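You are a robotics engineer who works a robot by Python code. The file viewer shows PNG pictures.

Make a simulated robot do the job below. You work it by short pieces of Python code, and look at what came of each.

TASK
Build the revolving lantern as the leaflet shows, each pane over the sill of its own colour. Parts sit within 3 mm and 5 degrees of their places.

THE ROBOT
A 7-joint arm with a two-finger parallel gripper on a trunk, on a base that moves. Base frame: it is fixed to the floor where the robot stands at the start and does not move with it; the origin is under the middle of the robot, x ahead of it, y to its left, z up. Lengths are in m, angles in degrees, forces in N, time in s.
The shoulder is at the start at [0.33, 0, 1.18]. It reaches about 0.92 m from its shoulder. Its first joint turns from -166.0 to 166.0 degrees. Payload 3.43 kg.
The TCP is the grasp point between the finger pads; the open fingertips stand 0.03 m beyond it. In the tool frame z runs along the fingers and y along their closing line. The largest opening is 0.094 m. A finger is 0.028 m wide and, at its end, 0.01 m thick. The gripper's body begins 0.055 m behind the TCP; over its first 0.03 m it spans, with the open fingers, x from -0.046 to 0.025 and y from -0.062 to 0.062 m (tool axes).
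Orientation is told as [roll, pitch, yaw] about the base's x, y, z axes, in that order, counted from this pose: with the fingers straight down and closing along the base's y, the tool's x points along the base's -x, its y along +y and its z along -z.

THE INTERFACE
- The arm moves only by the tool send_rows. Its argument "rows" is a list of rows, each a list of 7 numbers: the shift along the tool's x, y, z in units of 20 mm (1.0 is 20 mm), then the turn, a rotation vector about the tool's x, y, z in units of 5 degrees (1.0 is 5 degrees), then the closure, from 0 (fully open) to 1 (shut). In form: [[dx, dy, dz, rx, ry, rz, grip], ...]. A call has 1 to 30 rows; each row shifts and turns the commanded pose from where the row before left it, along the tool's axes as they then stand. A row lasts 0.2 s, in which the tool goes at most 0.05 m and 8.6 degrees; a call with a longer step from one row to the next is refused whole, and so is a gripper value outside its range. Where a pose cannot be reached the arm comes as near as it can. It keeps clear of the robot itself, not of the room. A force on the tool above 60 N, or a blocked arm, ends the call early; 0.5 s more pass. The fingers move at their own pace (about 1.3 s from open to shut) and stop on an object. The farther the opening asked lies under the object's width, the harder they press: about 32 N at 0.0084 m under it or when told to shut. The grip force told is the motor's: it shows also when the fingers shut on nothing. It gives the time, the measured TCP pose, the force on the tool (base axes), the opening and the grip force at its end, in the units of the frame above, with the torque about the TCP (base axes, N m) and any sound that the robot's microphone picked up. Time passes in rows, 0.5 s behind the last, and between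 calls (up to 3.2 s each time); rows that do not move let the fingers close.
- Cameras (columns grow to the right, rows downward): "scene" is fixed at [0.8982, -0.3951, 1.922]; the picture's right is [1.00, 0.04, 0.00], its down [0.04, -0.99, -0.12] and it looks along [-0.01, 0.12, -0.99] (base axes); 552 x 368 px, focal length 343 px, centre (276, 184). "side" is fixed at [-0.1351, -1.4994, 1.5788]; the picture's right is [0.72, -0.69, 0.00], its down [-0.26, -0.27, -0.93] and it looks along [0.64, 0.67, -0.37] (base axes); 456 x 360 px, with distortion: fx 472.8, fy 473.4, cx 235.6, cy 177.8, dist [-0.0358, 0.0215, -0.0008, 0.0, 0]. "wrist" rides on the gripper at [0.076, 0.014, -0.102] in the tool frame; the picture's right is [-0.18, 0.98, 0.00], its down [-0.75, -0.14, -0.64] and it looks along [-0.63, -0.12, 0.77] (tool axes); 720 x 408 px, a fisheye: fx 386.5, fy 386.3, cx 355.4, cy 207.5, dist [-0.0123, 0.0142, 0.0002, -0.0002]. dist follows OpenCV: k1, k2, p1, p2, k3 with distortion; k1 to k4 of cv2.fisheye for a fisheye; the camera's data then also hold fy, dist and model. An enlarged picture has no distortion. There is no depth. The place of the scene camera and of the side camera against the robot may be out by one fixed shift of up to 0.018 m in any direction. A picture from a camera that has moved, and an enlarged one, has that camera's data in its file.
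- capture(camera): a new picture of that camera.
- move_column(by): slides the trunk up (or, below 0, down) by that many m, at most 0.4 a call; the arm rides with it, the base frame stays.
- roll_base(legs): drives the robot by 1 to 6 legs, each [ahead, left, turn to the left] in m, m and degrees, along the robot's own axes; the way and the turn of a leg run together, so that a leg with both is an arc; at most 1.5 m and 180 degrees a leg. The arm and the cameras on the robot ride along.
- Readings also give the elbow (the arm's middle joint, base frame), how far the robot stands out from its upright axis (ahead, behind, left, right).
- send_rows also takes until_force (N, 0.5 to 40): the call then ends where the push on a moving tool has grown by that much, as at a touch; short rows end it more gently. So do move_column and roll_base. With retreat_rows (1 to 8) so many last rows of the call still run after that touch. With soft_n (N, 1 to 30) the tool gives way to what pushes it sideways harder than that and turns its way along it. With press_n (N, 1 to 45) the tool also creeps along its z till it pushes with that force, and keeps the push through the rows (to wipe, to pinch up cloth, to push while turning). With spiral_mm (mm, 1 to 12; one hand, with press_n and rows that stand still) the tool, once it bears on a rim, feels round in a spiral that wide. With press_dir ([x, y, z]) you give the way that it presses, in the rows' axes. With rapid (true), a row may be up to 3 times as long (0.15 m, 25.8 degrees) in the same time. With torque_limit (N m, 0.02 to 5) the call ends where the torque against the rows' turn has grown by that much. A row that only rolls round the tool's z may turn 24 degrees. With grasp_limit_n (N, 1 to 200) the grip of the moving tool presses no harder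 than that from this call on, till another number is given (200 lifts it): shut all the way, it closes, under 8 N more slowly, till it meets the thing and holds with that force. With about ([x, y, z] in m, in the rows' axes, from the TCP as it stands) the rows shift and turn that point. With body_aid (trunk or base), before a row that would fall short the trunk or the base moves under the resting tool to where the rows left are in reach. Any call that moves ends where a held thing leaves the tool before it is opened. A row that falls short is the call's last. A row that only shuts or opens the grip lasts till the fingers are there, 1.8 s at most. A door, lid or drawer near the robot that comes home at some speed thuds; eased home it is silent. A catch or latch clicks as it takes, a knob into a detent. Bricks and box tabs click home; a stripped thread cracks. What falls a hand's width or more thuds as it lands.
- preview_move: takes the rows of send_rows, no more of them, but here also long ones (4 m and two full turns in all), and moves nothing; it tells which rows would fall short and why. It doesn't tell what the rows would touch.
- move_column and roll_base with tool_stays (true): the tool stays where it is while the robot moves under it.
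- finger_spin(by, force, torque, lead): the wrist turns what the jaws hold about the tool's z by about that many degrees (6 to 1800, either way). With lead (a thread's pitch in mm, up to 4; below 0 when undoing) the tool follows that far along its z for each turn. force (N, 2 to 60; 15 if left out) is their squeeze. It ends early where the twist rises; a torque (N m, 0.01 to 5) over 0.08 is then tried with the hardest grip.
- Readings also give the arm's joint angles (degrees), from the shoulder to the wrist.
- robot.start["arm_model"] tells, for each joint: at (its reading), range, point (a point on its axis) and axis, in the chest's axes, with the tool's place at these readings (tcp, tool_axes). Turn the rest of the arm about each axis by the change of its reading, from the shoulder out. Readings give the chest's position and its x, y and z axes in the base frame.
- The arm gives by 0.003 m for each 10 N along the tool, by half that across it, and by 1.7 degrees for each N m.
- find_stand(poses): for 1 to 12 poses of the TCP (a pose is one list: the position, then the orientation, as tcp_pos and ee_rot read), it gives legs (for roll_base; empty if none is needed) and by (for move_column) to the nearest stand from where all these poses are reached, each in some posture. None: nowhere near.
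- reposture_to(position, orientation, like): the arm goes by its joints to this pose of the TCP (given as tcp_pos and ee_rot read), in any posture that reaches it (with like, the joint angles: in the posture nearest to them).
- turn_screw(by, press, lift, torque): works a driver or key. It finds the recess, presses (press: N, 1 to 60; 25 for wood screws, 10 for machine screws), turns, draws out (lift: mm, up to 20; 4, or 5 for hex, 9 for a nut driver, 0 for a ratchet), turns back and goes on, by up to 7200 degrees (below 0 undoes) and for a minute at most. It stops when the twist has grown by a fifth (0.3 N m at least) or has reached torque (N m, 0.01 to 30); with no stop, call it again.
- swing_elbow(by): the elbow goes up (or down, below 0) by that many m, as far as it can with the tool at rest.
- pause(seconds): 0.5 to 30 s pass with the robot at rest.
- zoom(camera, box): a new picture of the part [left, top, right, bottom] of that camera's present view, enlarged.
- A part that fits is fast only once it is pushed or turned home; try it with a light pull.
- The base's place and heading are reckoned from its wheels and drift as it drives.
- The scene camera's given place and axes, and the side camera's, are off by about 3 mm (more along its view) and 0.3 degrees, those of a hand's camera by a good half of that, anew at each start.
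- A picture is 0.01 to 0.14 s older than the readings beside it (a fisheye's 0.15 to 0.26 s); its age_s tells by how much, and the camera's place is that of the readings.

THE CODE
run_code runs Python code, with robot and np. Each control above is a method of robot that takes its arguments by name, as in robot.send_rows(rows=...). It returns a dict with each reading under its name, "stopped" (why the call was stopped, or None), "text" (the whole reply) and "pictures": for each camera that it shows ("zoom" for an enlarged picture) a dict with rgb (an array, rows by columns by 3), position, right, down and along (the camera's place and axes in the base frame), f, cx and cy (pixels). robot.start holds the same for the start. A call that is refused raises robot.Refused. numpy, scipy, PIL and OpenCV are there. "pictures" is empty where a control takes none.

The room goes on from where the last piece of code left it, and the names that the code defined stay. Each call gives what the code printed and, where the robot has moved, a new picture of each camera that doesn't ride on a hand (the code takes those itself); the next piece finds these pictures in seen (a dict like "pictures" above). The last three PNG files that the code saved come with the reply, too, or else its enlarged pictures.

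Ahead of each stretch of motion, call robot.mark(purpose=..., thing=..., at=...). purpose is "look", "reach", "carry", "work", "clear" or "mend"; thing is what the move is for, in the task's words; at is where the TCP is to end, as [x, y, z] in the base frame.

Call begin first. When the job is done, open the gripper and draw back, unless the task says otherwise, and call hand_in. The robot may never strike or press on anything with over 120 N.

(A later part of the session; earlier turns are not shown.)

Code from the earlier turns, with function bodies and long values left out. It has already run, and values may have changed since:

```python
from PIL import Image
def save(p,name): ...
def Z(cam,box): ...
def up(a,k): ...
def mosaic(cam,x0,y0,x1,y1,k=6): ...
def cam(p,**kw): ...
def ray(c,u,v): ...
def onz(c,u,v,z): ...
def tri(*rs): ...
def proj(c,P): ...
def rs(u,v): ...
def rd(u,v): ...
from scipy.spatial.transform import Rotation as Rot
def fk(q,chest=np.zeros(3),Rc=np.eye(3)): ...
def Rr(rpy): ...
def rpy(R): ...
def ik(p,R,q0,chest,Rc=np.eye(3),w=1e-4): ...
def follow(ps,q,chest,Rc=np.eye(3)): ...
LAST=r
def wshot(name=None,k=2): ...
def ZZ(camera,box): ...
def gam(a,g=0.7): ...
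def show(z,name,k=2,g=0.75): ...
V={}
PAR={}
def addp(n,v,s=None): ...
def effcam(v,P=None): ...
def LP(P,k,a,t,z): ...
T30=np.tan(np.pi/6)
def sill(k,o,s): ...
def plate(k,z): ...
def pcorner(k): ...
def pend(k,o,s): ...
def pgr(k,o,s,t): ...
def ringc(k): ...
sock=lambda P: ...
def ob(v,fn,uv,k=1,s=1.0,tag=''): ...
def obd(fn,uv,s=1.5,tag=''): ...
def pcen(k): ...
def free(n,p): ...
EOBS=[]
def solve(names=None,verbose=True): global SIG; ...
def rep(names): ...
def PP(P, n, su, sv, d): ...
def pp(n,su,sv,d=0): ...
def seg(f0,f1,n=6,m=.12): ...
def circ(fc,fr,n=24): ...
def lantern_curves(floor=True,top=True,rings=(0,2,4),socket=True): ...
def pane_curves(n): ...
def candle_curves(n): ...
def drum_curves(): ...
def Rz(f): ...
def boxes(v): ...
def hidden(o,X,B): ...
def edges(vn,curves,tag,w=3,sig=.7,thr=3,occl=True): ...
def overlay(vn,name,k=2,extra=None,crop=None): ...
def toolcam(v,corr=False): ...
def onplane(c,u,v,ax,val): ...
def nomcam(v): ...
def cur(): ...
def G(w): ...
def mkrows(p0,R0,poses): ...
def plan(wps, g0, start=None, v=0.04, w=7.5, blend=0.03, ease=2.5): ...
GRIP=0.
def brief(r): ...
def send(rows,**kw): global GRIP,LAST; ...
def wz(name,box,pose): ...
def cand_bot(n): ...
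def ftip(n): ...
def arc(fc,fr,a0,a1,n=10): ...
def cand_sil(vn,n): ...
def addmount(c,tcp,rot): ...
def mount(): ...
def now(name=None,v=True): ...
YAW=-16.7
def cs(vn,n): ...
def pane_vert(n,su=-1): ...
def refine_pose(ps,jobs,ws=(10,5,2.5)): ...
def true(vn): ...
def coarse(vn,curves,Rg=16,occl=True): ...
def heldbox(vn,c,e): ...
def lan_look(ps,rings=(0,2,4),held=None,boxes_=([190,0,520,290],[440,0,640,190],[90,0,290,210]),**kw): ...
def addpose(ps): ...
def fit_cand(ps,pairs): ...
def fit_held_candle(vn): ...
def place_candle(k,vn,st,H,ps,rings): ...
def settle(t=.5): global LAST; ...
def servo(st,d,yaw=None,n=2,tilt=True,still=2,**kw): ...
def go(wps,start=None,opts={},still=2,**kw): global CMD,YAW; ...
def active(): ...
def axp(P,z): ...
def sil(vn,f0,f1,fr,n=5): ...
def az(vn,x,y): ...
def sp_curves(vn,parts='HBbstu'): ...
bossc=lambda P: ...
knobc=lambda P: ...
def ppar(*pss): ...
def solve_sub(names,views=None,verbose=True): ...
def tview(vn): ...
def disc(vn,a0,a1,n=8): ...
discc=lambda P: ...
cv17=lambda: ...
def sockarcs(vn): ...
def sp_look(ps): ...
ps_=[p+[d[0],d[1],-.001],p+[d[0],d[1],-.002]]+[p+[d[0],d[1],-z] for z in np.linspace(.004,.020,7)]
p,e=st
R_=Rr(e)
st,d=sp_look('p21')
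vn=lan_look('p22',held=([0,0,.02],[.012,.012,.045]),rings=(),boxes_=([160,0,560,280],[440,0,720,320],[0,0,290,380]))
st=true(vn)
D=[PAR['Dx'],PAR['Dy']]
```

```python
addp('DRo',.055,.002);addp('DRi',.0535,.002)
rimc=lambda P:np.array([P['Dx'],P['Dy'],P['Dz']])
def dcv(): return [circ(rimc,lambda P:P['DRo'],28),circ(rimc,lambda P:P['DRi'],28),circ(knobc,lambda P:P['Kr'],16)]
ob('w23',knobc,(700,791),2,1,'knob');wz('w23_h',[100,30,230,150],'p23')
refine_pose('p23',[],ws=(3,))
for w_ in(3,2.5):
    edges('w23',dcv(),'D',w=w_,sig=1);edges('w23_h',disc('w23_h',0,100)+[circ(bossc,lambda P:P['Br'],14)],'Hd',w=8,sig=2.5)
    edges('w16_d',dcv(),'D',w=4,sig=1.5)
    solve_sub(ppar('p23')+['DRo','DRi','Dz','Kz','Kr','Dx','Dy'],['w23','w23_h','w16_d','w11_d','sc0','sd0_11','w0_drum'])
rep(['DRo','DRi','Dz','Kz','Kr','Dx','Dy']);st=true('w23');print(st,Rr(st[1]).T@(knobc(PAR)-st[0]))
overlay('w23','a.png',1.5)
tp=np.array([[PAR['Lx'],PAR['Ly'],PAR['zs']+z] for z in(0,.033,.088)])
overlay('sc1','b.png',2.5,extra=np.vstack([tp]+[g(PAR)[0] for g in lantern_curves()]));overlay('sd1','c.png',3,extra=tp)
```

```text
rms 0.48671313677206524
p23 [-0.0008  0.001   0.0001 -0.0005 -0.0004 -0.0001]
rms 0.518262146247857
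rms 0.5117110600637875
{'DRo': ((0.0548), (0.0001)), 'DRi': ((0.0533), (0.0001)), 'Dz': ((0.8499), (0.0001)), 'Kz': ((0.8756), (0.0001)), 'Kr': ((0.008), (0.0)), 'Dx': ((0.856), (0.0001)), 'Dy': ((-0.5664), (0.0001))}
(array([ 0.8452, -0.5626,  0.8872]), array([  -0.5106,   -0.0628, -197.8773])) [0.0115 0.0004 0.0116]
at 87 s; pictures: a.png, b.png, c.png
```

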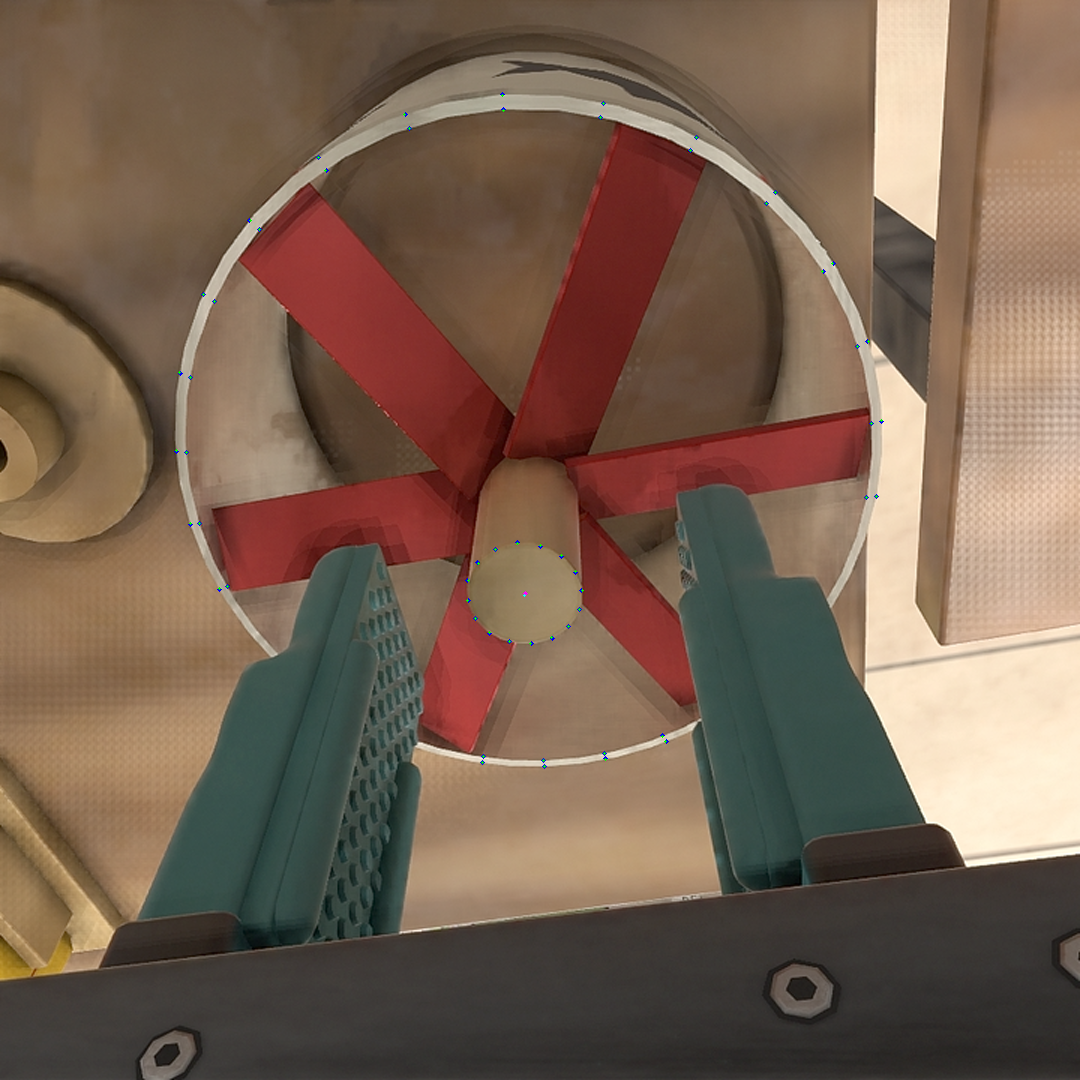

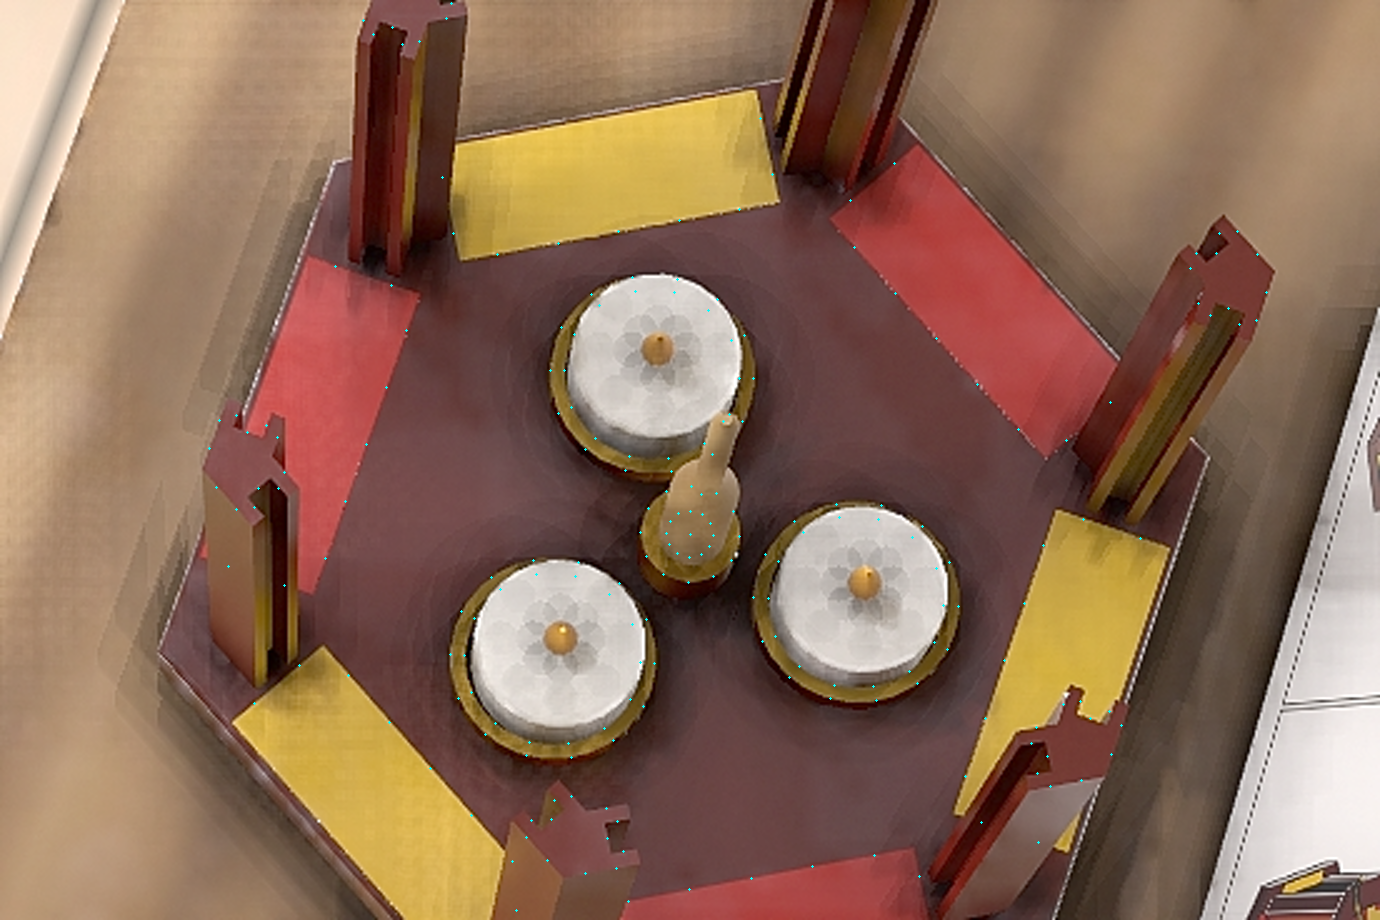

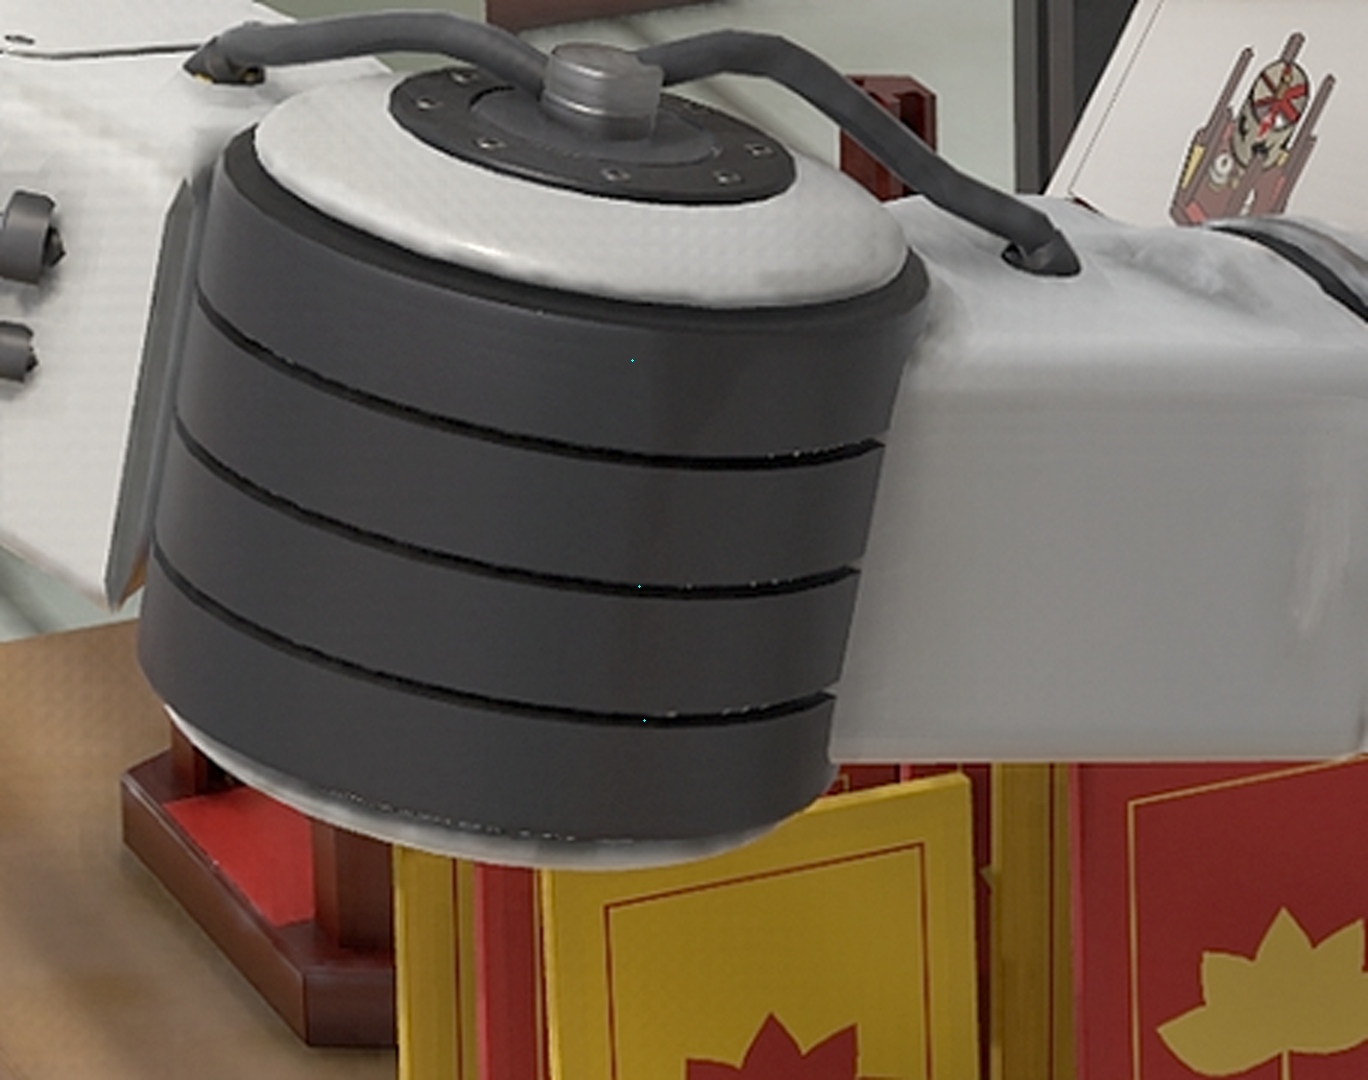

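```python
ER=Rr(st[1])   # estimate of the commanded orientation
def send(rows,**kw):
    global LAST,GRIP,ER
    r=robot.send_rows(rows=rows,**kw);LAST=r;GRIP=rows[-1][6];brief(r)
    for q in rows: ER=ER@Rot.from_rotvec(np.radians(np.array(q[3:6])*5)).as_matrix()
    return r
def ecmd():
    e=rpy(ER);e[2]+=360*round((YAW-e[2])/360);return e
def blendcmd(e,k=.35):
    global ER
    d=Rot.from_matrix(Rr(e)@ER.T).as_rotvec();print('   off commanded',np.degrees(d).round(2));ER=Rot.from_rotvec(k*d).as_matrix()@ER
e1=np.array([0,0,-196.7]);tg=knobc(PAR)+[0,0,.0105]-Rr(e1)@[0,.0006,0]
ss=[.3,.75,1]
send(mkrows(st[0],Rr(st[1]),[(st[0]+(tg-st[0])*s,Rr(st[1]+(e1-st[1])*s),GRIP) for s in ss])+[[0,0,0,0,0,0,GRIP]]*2)
now();wz('w24',[170,0,540,290],'p24');coarse('w24',dcv(),Rg=10);refine_pose('p24',[('w24',dcv(),'D',dict(sig=1))],ws=(3,2.5))
st=true('w24');blendcmd(st[1]);K=Rr(st[1]).T@(knobc(PAR)-st[0]);print(st,K);overlay('w24','a.png',1.2)
```

```text
tcp [0.8561, -0.5677, 0.8857] [0.1, 0.3, 163.3] F [0.1, 0.8, 0.5] M [0.01, 0.0, 0.0] w 0.0448 0.0 q [92.7, 86.7, -101.8, 99.2, -95.5, 78.8, 24.0] elb [0.5396, -0.636, 1.1613] ch [0.5216, -0.2635, 1.1876] stop: None
   ['mean force: [-0.09, -0.12, 0.01]', "joints allow a turn about the tool's z of: [150.0, -190.0]"]
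by cam [ 0.8571 -0.5677  0.8858] [   0.11    0.21 -196.7 ] read [0.8561, -0.5677, 0.8857] [0.1, 0.3, 163.3]
coarse (4, -6) 54
rms 0.33406730551201125
p24 [-0.0009  0.0012  0.0001 -0.0018 -0.0002  0.0002]
   off commanded [-0.11 -0.07 -0.02]
(array([ 0.8565, -0.5663,  0.8866]), array([   0.0863,    0.1041, -196.7206])) [-0.0005  0.0002  0.0109]
at 88 s; pictures: scene, side, a.png
```

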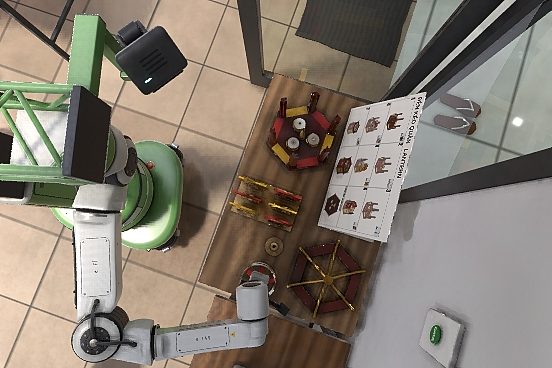

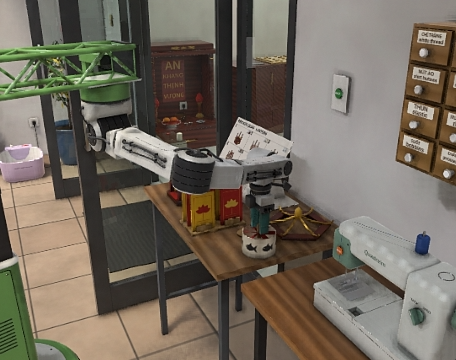

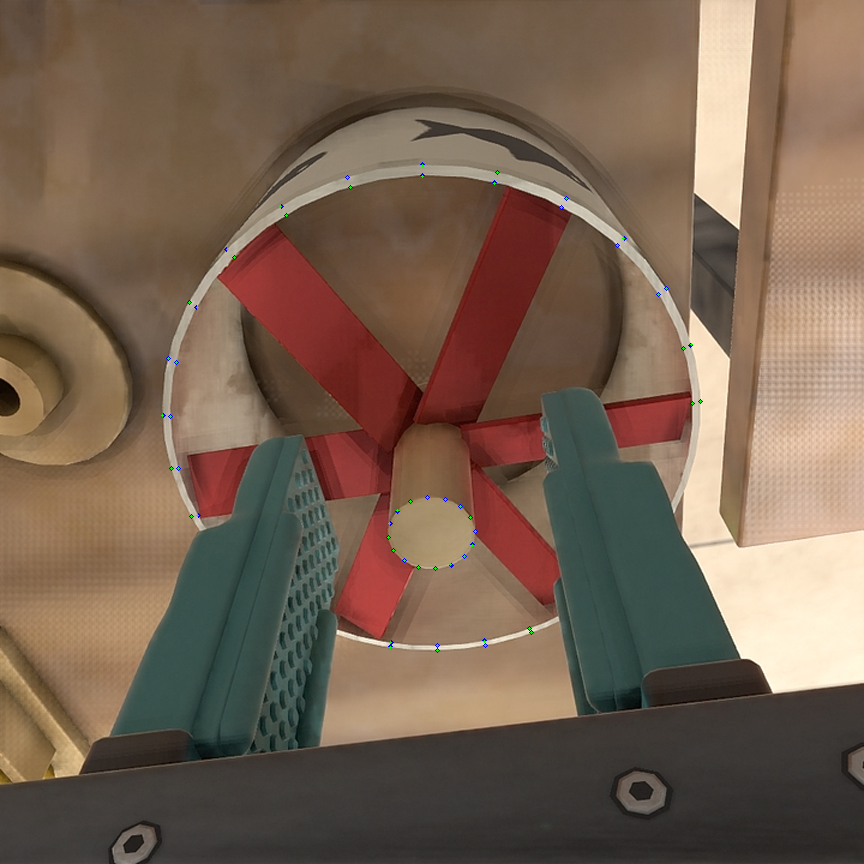

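```python
def ray_to_axis(vn,uv,k,x,y,r):
    o,d=ray(effcam(V[vn]),uv[0]/k,uv[1]/k);c=np.array([x,y])-o[:2];a=d[:2]@d[:2];b=d[:2]@c;t=(b-np.sqrt(b*b-a*(c@c-r*r)))/a;return o+d*t
print('hub bottom',ray_to_axis('w11_d',(545,544),1.5,PAR['Dx'],PAR['Dy'],.008),ray_to_axis('w16_d',(420,638),1.5,PAR['Dx'],PAR['Dy'],.008),ray_to_axis('sd0_11',(772,686),3,PAR['Dx'],PAR['Dy'],.008))
send([[0,0,0,0,0,0,G(.006)]]);now()
tg=np.array([PAR['Lx'],PAR['Ly'],.980])-Rr([0,0,-196.7])@[-.0005,.0006,0]
robot.mark(purpose='carry',thing='drum',at=[tg[0],tg[1],.945])
g=GRIP
go([(st[0][0],st[0][1],1.085,-196.7,g),(tg[0],tg[1],1.095,-196.7,g),(*tg,-196.7,g)],start=(st[0],ecmd()),blend=[.05,.03],ease=3)
now('w.png');wz('w25',[170,0,540,290],'p25');show(V['w25'],'a.png',2)
z=ZZ('side',[160,130,236,190]);show(z,'b.png',2.5)
```

```text
hub bottom [ 0.8563 -0.5584  0.8281] [ 0.8616 -0.5607  0.8278] [ 0.8503 -0.5719  0.8278]
tcp [0.8568, -0.5653, 0.8859] [0.1, 0.3, 163.3] F [-0.3, -0.2, -0.9] M [0.01, -0.02, -0.01] w 0.0148 30.3 q [92.6, 86.6, -101.8, 99.3, -95.5, 78.8, 24.2] elb [0.543, -0.6322, 1.1586] ch [0.5216, -0.2635, 1.1876] stop: None
   ['mean force: [0.0, 0.12, 0.19]', "joints allow a turn about the tool's z of: [150.0, -190.0]"]
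by cam [ 0.8576 -0.5673  0.8856] [   0.19    0.27 -196.72] read [0.8568, -0.5653, 0.8859] [0.1, 0.3, 163.3]
tcp [0.9793, -0.0869, 0.9764] [0.1, 0.3, 163.3] F [-0.3, -0.1, -0.2] M [0.01, 0.0, 0.02] w 0.0148 30.7 q [25.9, 101.6, -102.4, 93.2, -79.1, 77.3, 81.5] elb [0.8652, -0.3891, 1.2505] ch [0.5219, -0.2624, 1.1808] stop: None
   ['mean force: [-0.18, 0.47, -0.01]', "joints allow a turn about the tool's z of: [90.0, -250.0]"]
   aim [   0.9795   -0.0879    0.98      0.        0.     -196.7   ] 24 rows
by cam [ 0.9799 -0.0872  0.977 ] [   0.11    0.25 -196.77] read [0.9793, -0.0869, 0.9764] [0.1, 0.3, 163.3]
at 94 s; pictures: scene, side, w.png, a.png, b.png
```

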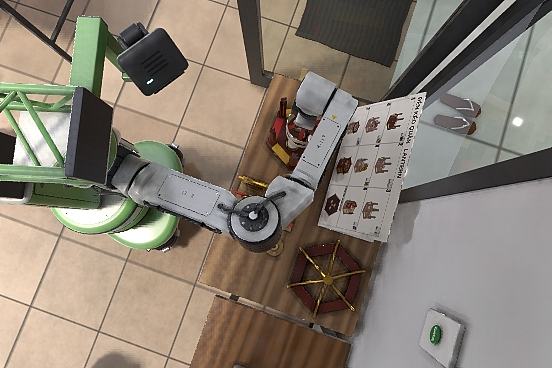

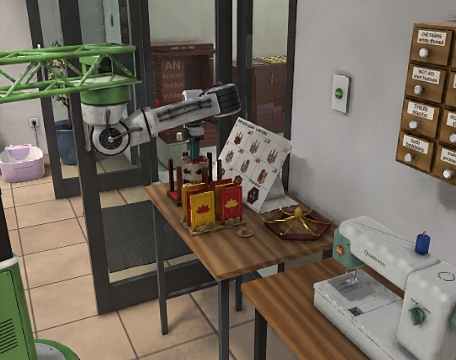

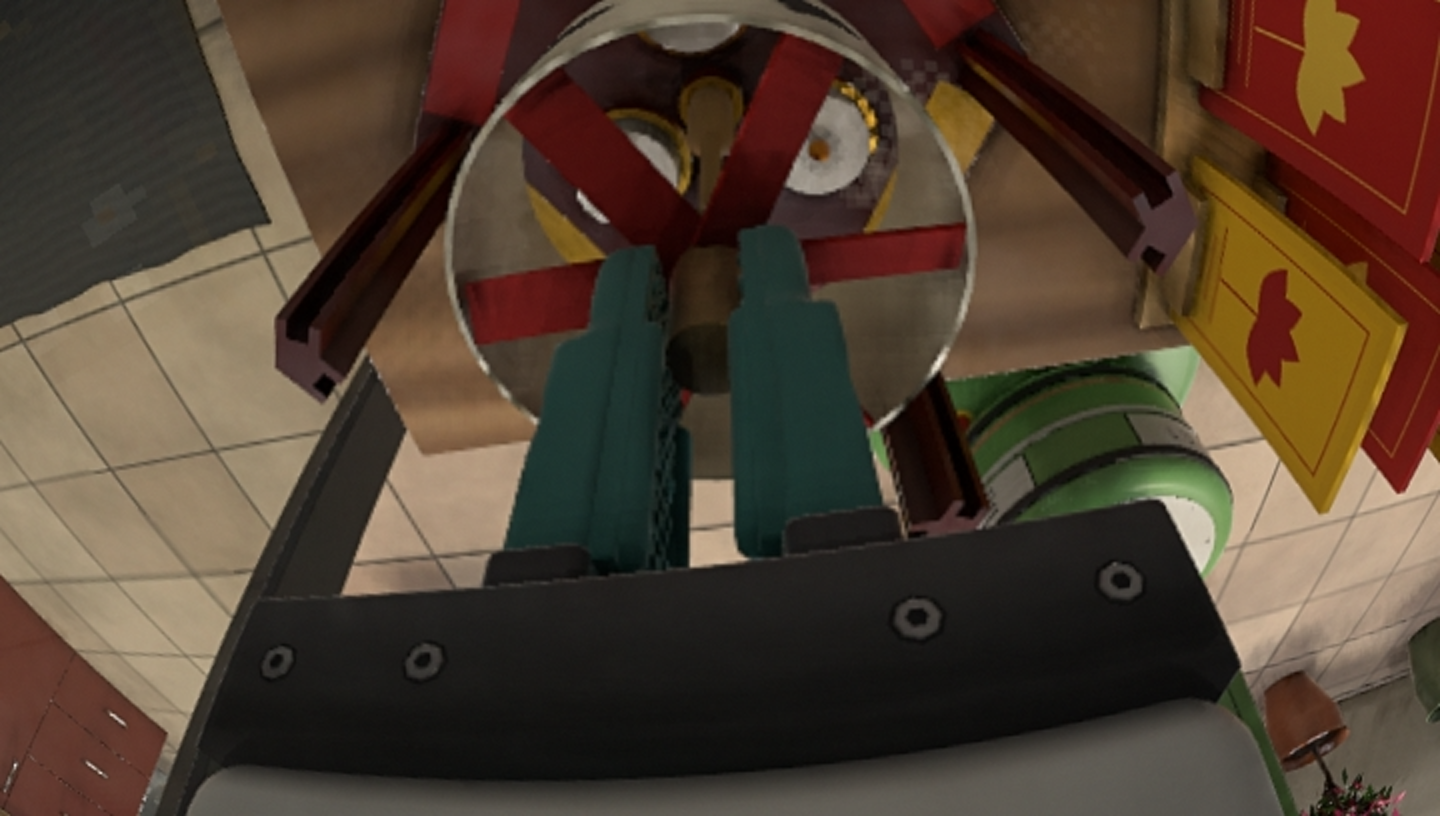

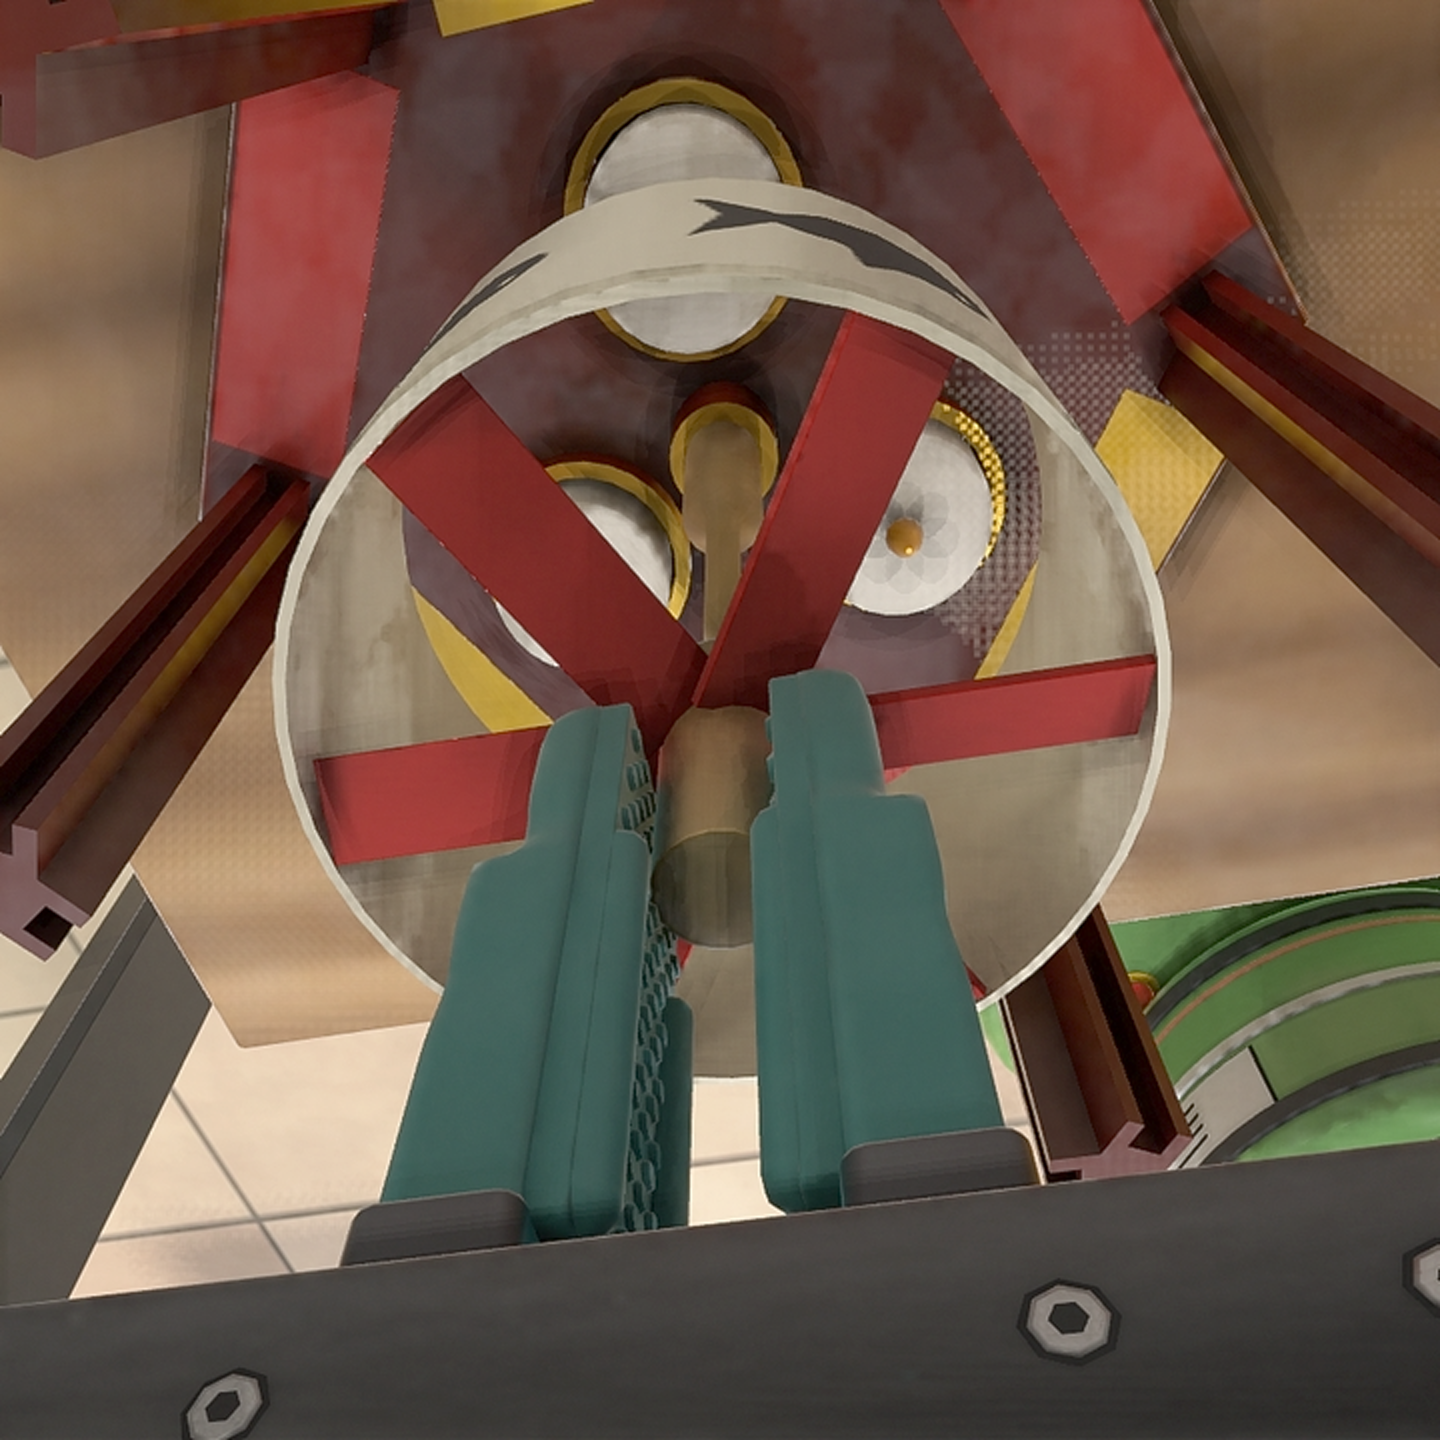

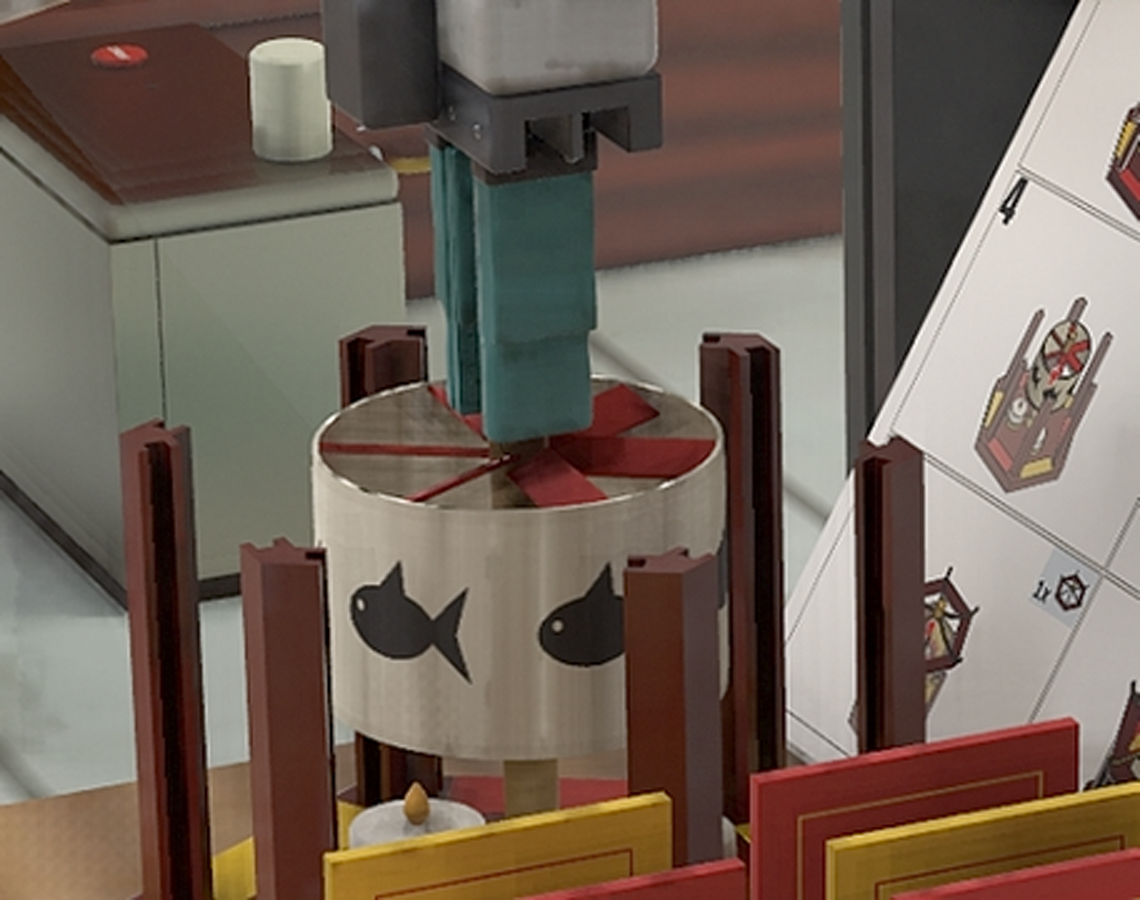

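```python
def pinner(k,s): return lambda P:LP(P,k,P['ga']-P['pw'],s*(P['ga']-P['pw'])*T30,P['ztop'])
def top_curves():
    c=[]
    for k in range(6):
        for s in(-1,1):
            c+=[seg(pend(k,1,s),pcorner(k if s>0 else k-1),3,.2),seg(pend(k,0,s),pinner(k,s),2,.3)]
            c+=[seg(pgr(k,o,s,'t0'),pgr(k,o,s,'t1'),1,.5) for o in(0,1)]+[seg(pgr(k,0,s,'t1'),pgr(k,1,s,'t1'),2,.35)]
            c+=[seg(pend(k,o,s),pgr(k,o,s,'t0'),1,.5) for o in(0,1)]
    return c
def sill_curves(): 
    c=[]
    for k in range(6): c+=[seg(sill(k,0,-1),sill(k,0,1),6),seg(sill(k,0,-1),sill(k,1,-1),2,.25),seg(sill(k,0,1),sill(k,1,1),2,.25)]
    return c
def drumbox(c,h0,h1): return [(np.array([c[0],c[1],(h0+h1)/2]),Rz(a),np.array([.054,.024,(h1-h0)/2])) for a in np.arange(4)*np.pi/4]
def look2(ps,boxes_,extra=(),held=None,Rg=14,cv=None,ws=(4,2.5)):
    names=[]
    for i,b in enumerate(boxes_):
        n=f'{ps}v{i}';wz(n,b,ps);names.append(n);V[n]['extra']=list(extra)
        if held: heldbox(n,*held)
    cv=cv or top_curves()+sill_curves()
    coarse(names[0],cv,Rg=Rg);refine_pose(ps,[(v,cv,'L') for v in names],ws=ws);return names
ns=look2('p25',([170,0,540,290],[120,20,260,210],[460,0,610,150],[430,170,520,280]),extra=drumbox(LAST['tcp_pos'],.87,.941))
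st=true(ns[0]);print(st);blendcmd(st[1])
def fit_drum(vn):
    tview(vn);V['T'].update(tcp=np.zeros(3),rot=[180,0,180],grip=LAST['grip_width'])
    for n,x,s in(('Hx',-.0005,.002),('Hy',.0006,.002),('Hz_',.0365,.002),('Hax',0,.02),('Hay',0,.02)): addp(n,x,s)
    hk=PAR['Kz']-PAR['Dz']
    def TR(P,X): return X@Rot.from_rotvec([P['Hax'],P['Hay'],0]).as_matrix().T+[P['Hx'],P['Hy'],P['Hz_']]
    def wrap(g): return lambda P:(TR(P,g(P)[0]),g(P)[1])
    cv=[wrap(circ(lambda P:np.zeros(3),lambda P:P['DRo'],36)),wrap(circ(lambda P:np.zeros(3),lambda P:P['DRi'],36)),wrap(arc(lambda P:np.array([0,0,-hk]),lambda P:P['Kr'],-40,20,4))]
    for w_ in(3,2.5): edges('T',cv,'H',w=w_,sig=1);solve_sub(['Hx','Hy','Hz_','Hax','Hay'],['T'])
    rep(['Hx','Hy','Hz_','Hax','Hay']);overlay('T','h.png',1.5);EOBS[:]=[e for e in EOBS if e[0]!='T']
    return TR(PAR,np.array([0,0,PAR['Dz']-.8279]))
print(Rr([180,0,180]))
H=fit_drum(ns[0]);TIP=np.array([PAR['Lx'],PAR['Ly'],PAR['zs']+.088]);print(H,'d',TIP-(st[0]+Rr(st[1])@H))
overlay(ns[1],'a.png',1.2);overlay(ns[2],'b.png',1.2)
```

```text
coarse (-1, -1) 29
rms 0.484746150671355
p25 [ 0.0001 -0.0002  0.0004 -0.0014  0.0015 -0.0003]
(array([ 0.9795, -0.0873,  0.9767]), array([   0.1464,    0.1654, -196.7063]))
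   off commanded [-0.19 -0.12 -0.01]
[[ 1.  0. -0.]
 [-0.  1. -0.]
 [ 0.  0.  1.]]
rms 0.28798077092238183
rms 0.29097750762348173
{'Hx': ((-0.0004), (0.0001)), 'Hy': ((0.0005), (0.0001)), 'Hz_': ((0.0363), (0.0001)), 'Hax': ((0.0009), (0.0036)), 'Hay': ((-0.0015), (0.0044))}
[-0.0004  0.0005  0.0583] d [-0.0002 -0.0004 -0.0151]
at 94 s; pictures: h.png, a.png, b.png
```

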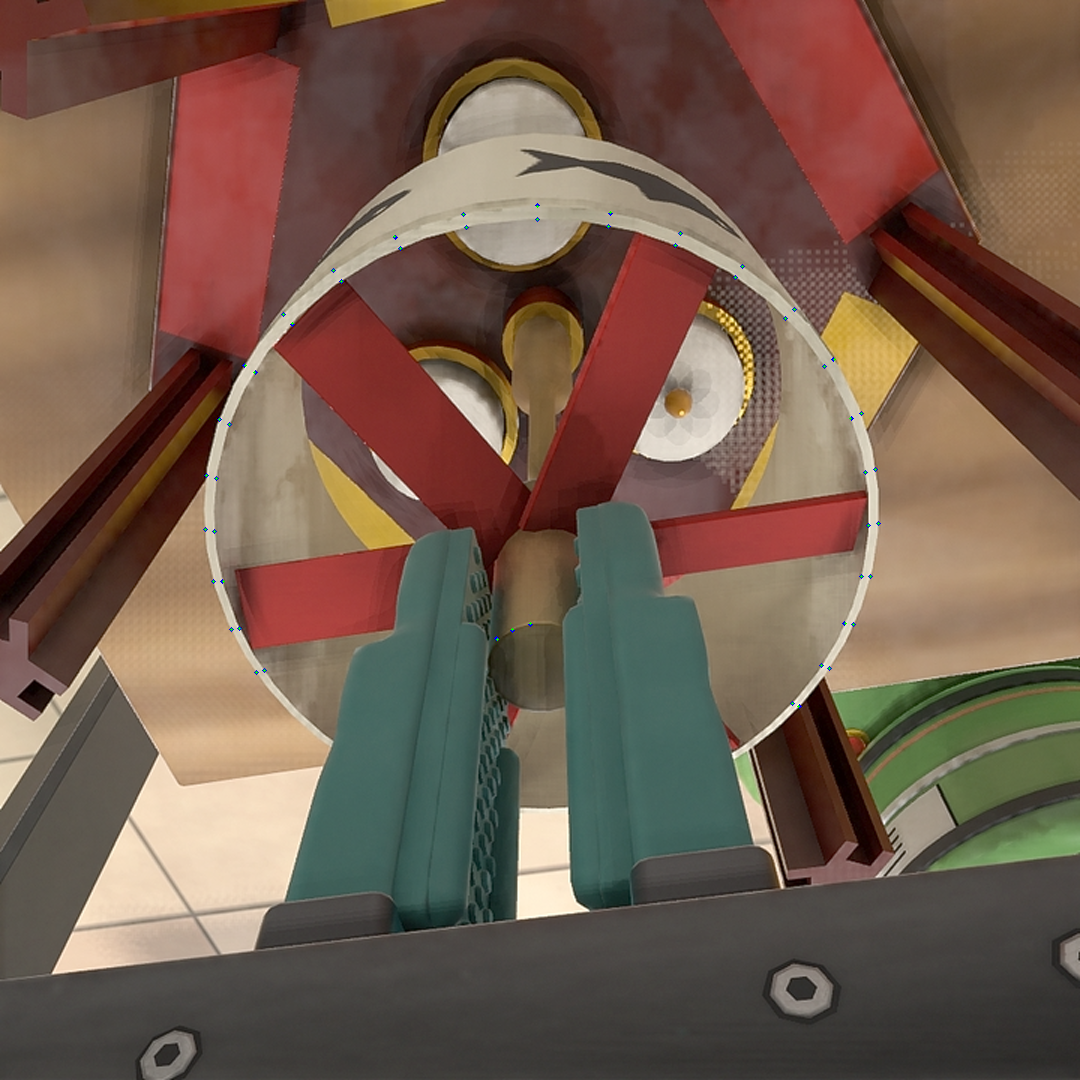

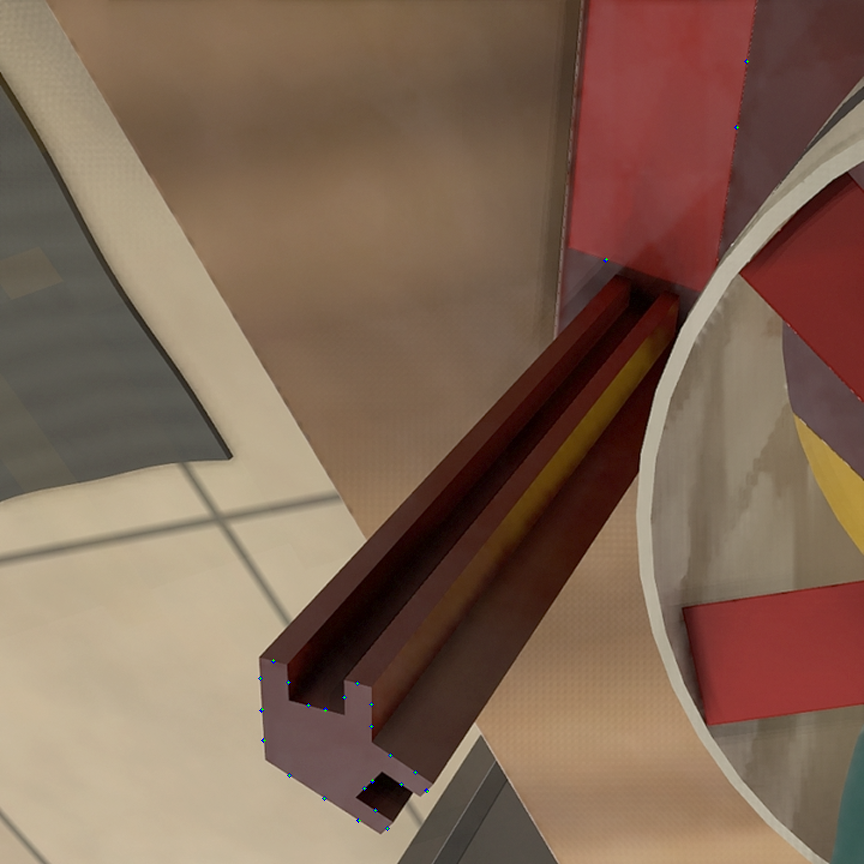

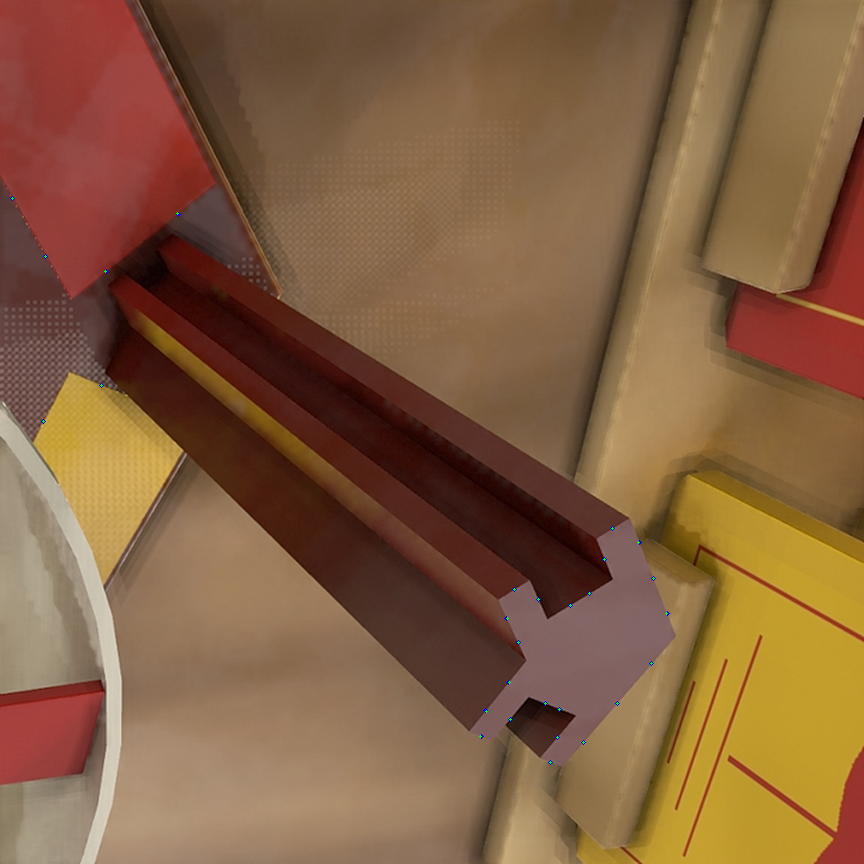

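```python
d=TIP-(st[0]+Rr(st[1])@H);R_=Rr(ecmd());p=st[0]
ps_=[p+[d[0],d[1],-z] for z in np.linspace(.005,.050,10)]
send(mkrows(p,R_,[(q,R_,GRIP) for q in ps_]),until_force=3);settle();now('w.png')
ns=look2('p26',([170,0,540,290],[60,20,260,280],[460,0,680,220]),extra=drumbox(LAST['tcp_pos'],LAST['tcp_pos'][2]-.106,LAST['tcp_pos'][2]-.036))
st=true(ns[0]);H=fit_drum(ns[0]);print(st,'d',TIP-(st[0]+Rr(st[1])@H))
z=ZZ('side',[160,140,236,200]);show(z,'b.png',2.5)
```

```text
tcp [0.9796, -0.0883, 0.9398] [0.2, 0.3, 163.3] F [-0.3, 0.1, 0.2] M [0.01, 0.03, 0.0] w 0.0148 30.2 q [25.3, 98.6, -105.2, 92.7, -82.0, 74.7, 81.9] elb [0.8715, -0.3875, 1.2283] ch [0.5219, -0.2624, 1.1807] stop: stopped in row 10: the force on the tool changed by as much as was asked; the commanded pose now lies on the row's line, as far along as the tool got
   ["joints allow a turn about the tool's z of: [90.0, -250.0]", "stopped in row 10: the force on the tool changed by as much as was asked; the commanded pose now lies on the row's line, as far along as the tool got"]
tcp [0.9797, -0.0883, 0.9398] [0.2, 0.3, 163.3] F [0.6, 0.0, -0.1] M [-0.04, -0.02, 0.01] w 0.0148 29.7 q [25.3, 98.6, -105.2, 92.7, -82.1, 74.7, 81.9] elb [0.8715, -0.3875, 1.2283] ch [0.5219, -0.2624, 1.1808] stop: None
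   ['mean force: [-0.16, -0.37, 0.09]']
by cam [ 0.9801 -0.088   0.9385] [   0.13    0.24 -196.67] read [0.9797, -0.0883, 0.9398] [0.2, 0.3, 163.3]
coarse (-1, 0) 18
rms 0.4006090065426741
p26 [ 0.0001  0.0002 -0.0003 -0.0007  0.0003  0.001 ]
rms 0.318545000650817
rms 0.3085955874601837
{'Hx': ((-0.0004), (0.0001)), 'Hy': ((0.0005), (0.0001)), 'Hz_': ((0.0363), (0.0001)), 'Hax': ((0.0007), (0.0036)), 'Hay': ((-0.0016), (0.0044))}
(array([ 0.98  , -0.0881,  0.9388]), array([   0.166 ,    0.188 , -196.7027])) d [-0.0006  0.0004  0.0228]
at 96 s; pictures: scene, side, w.png, h.png, b.png
```

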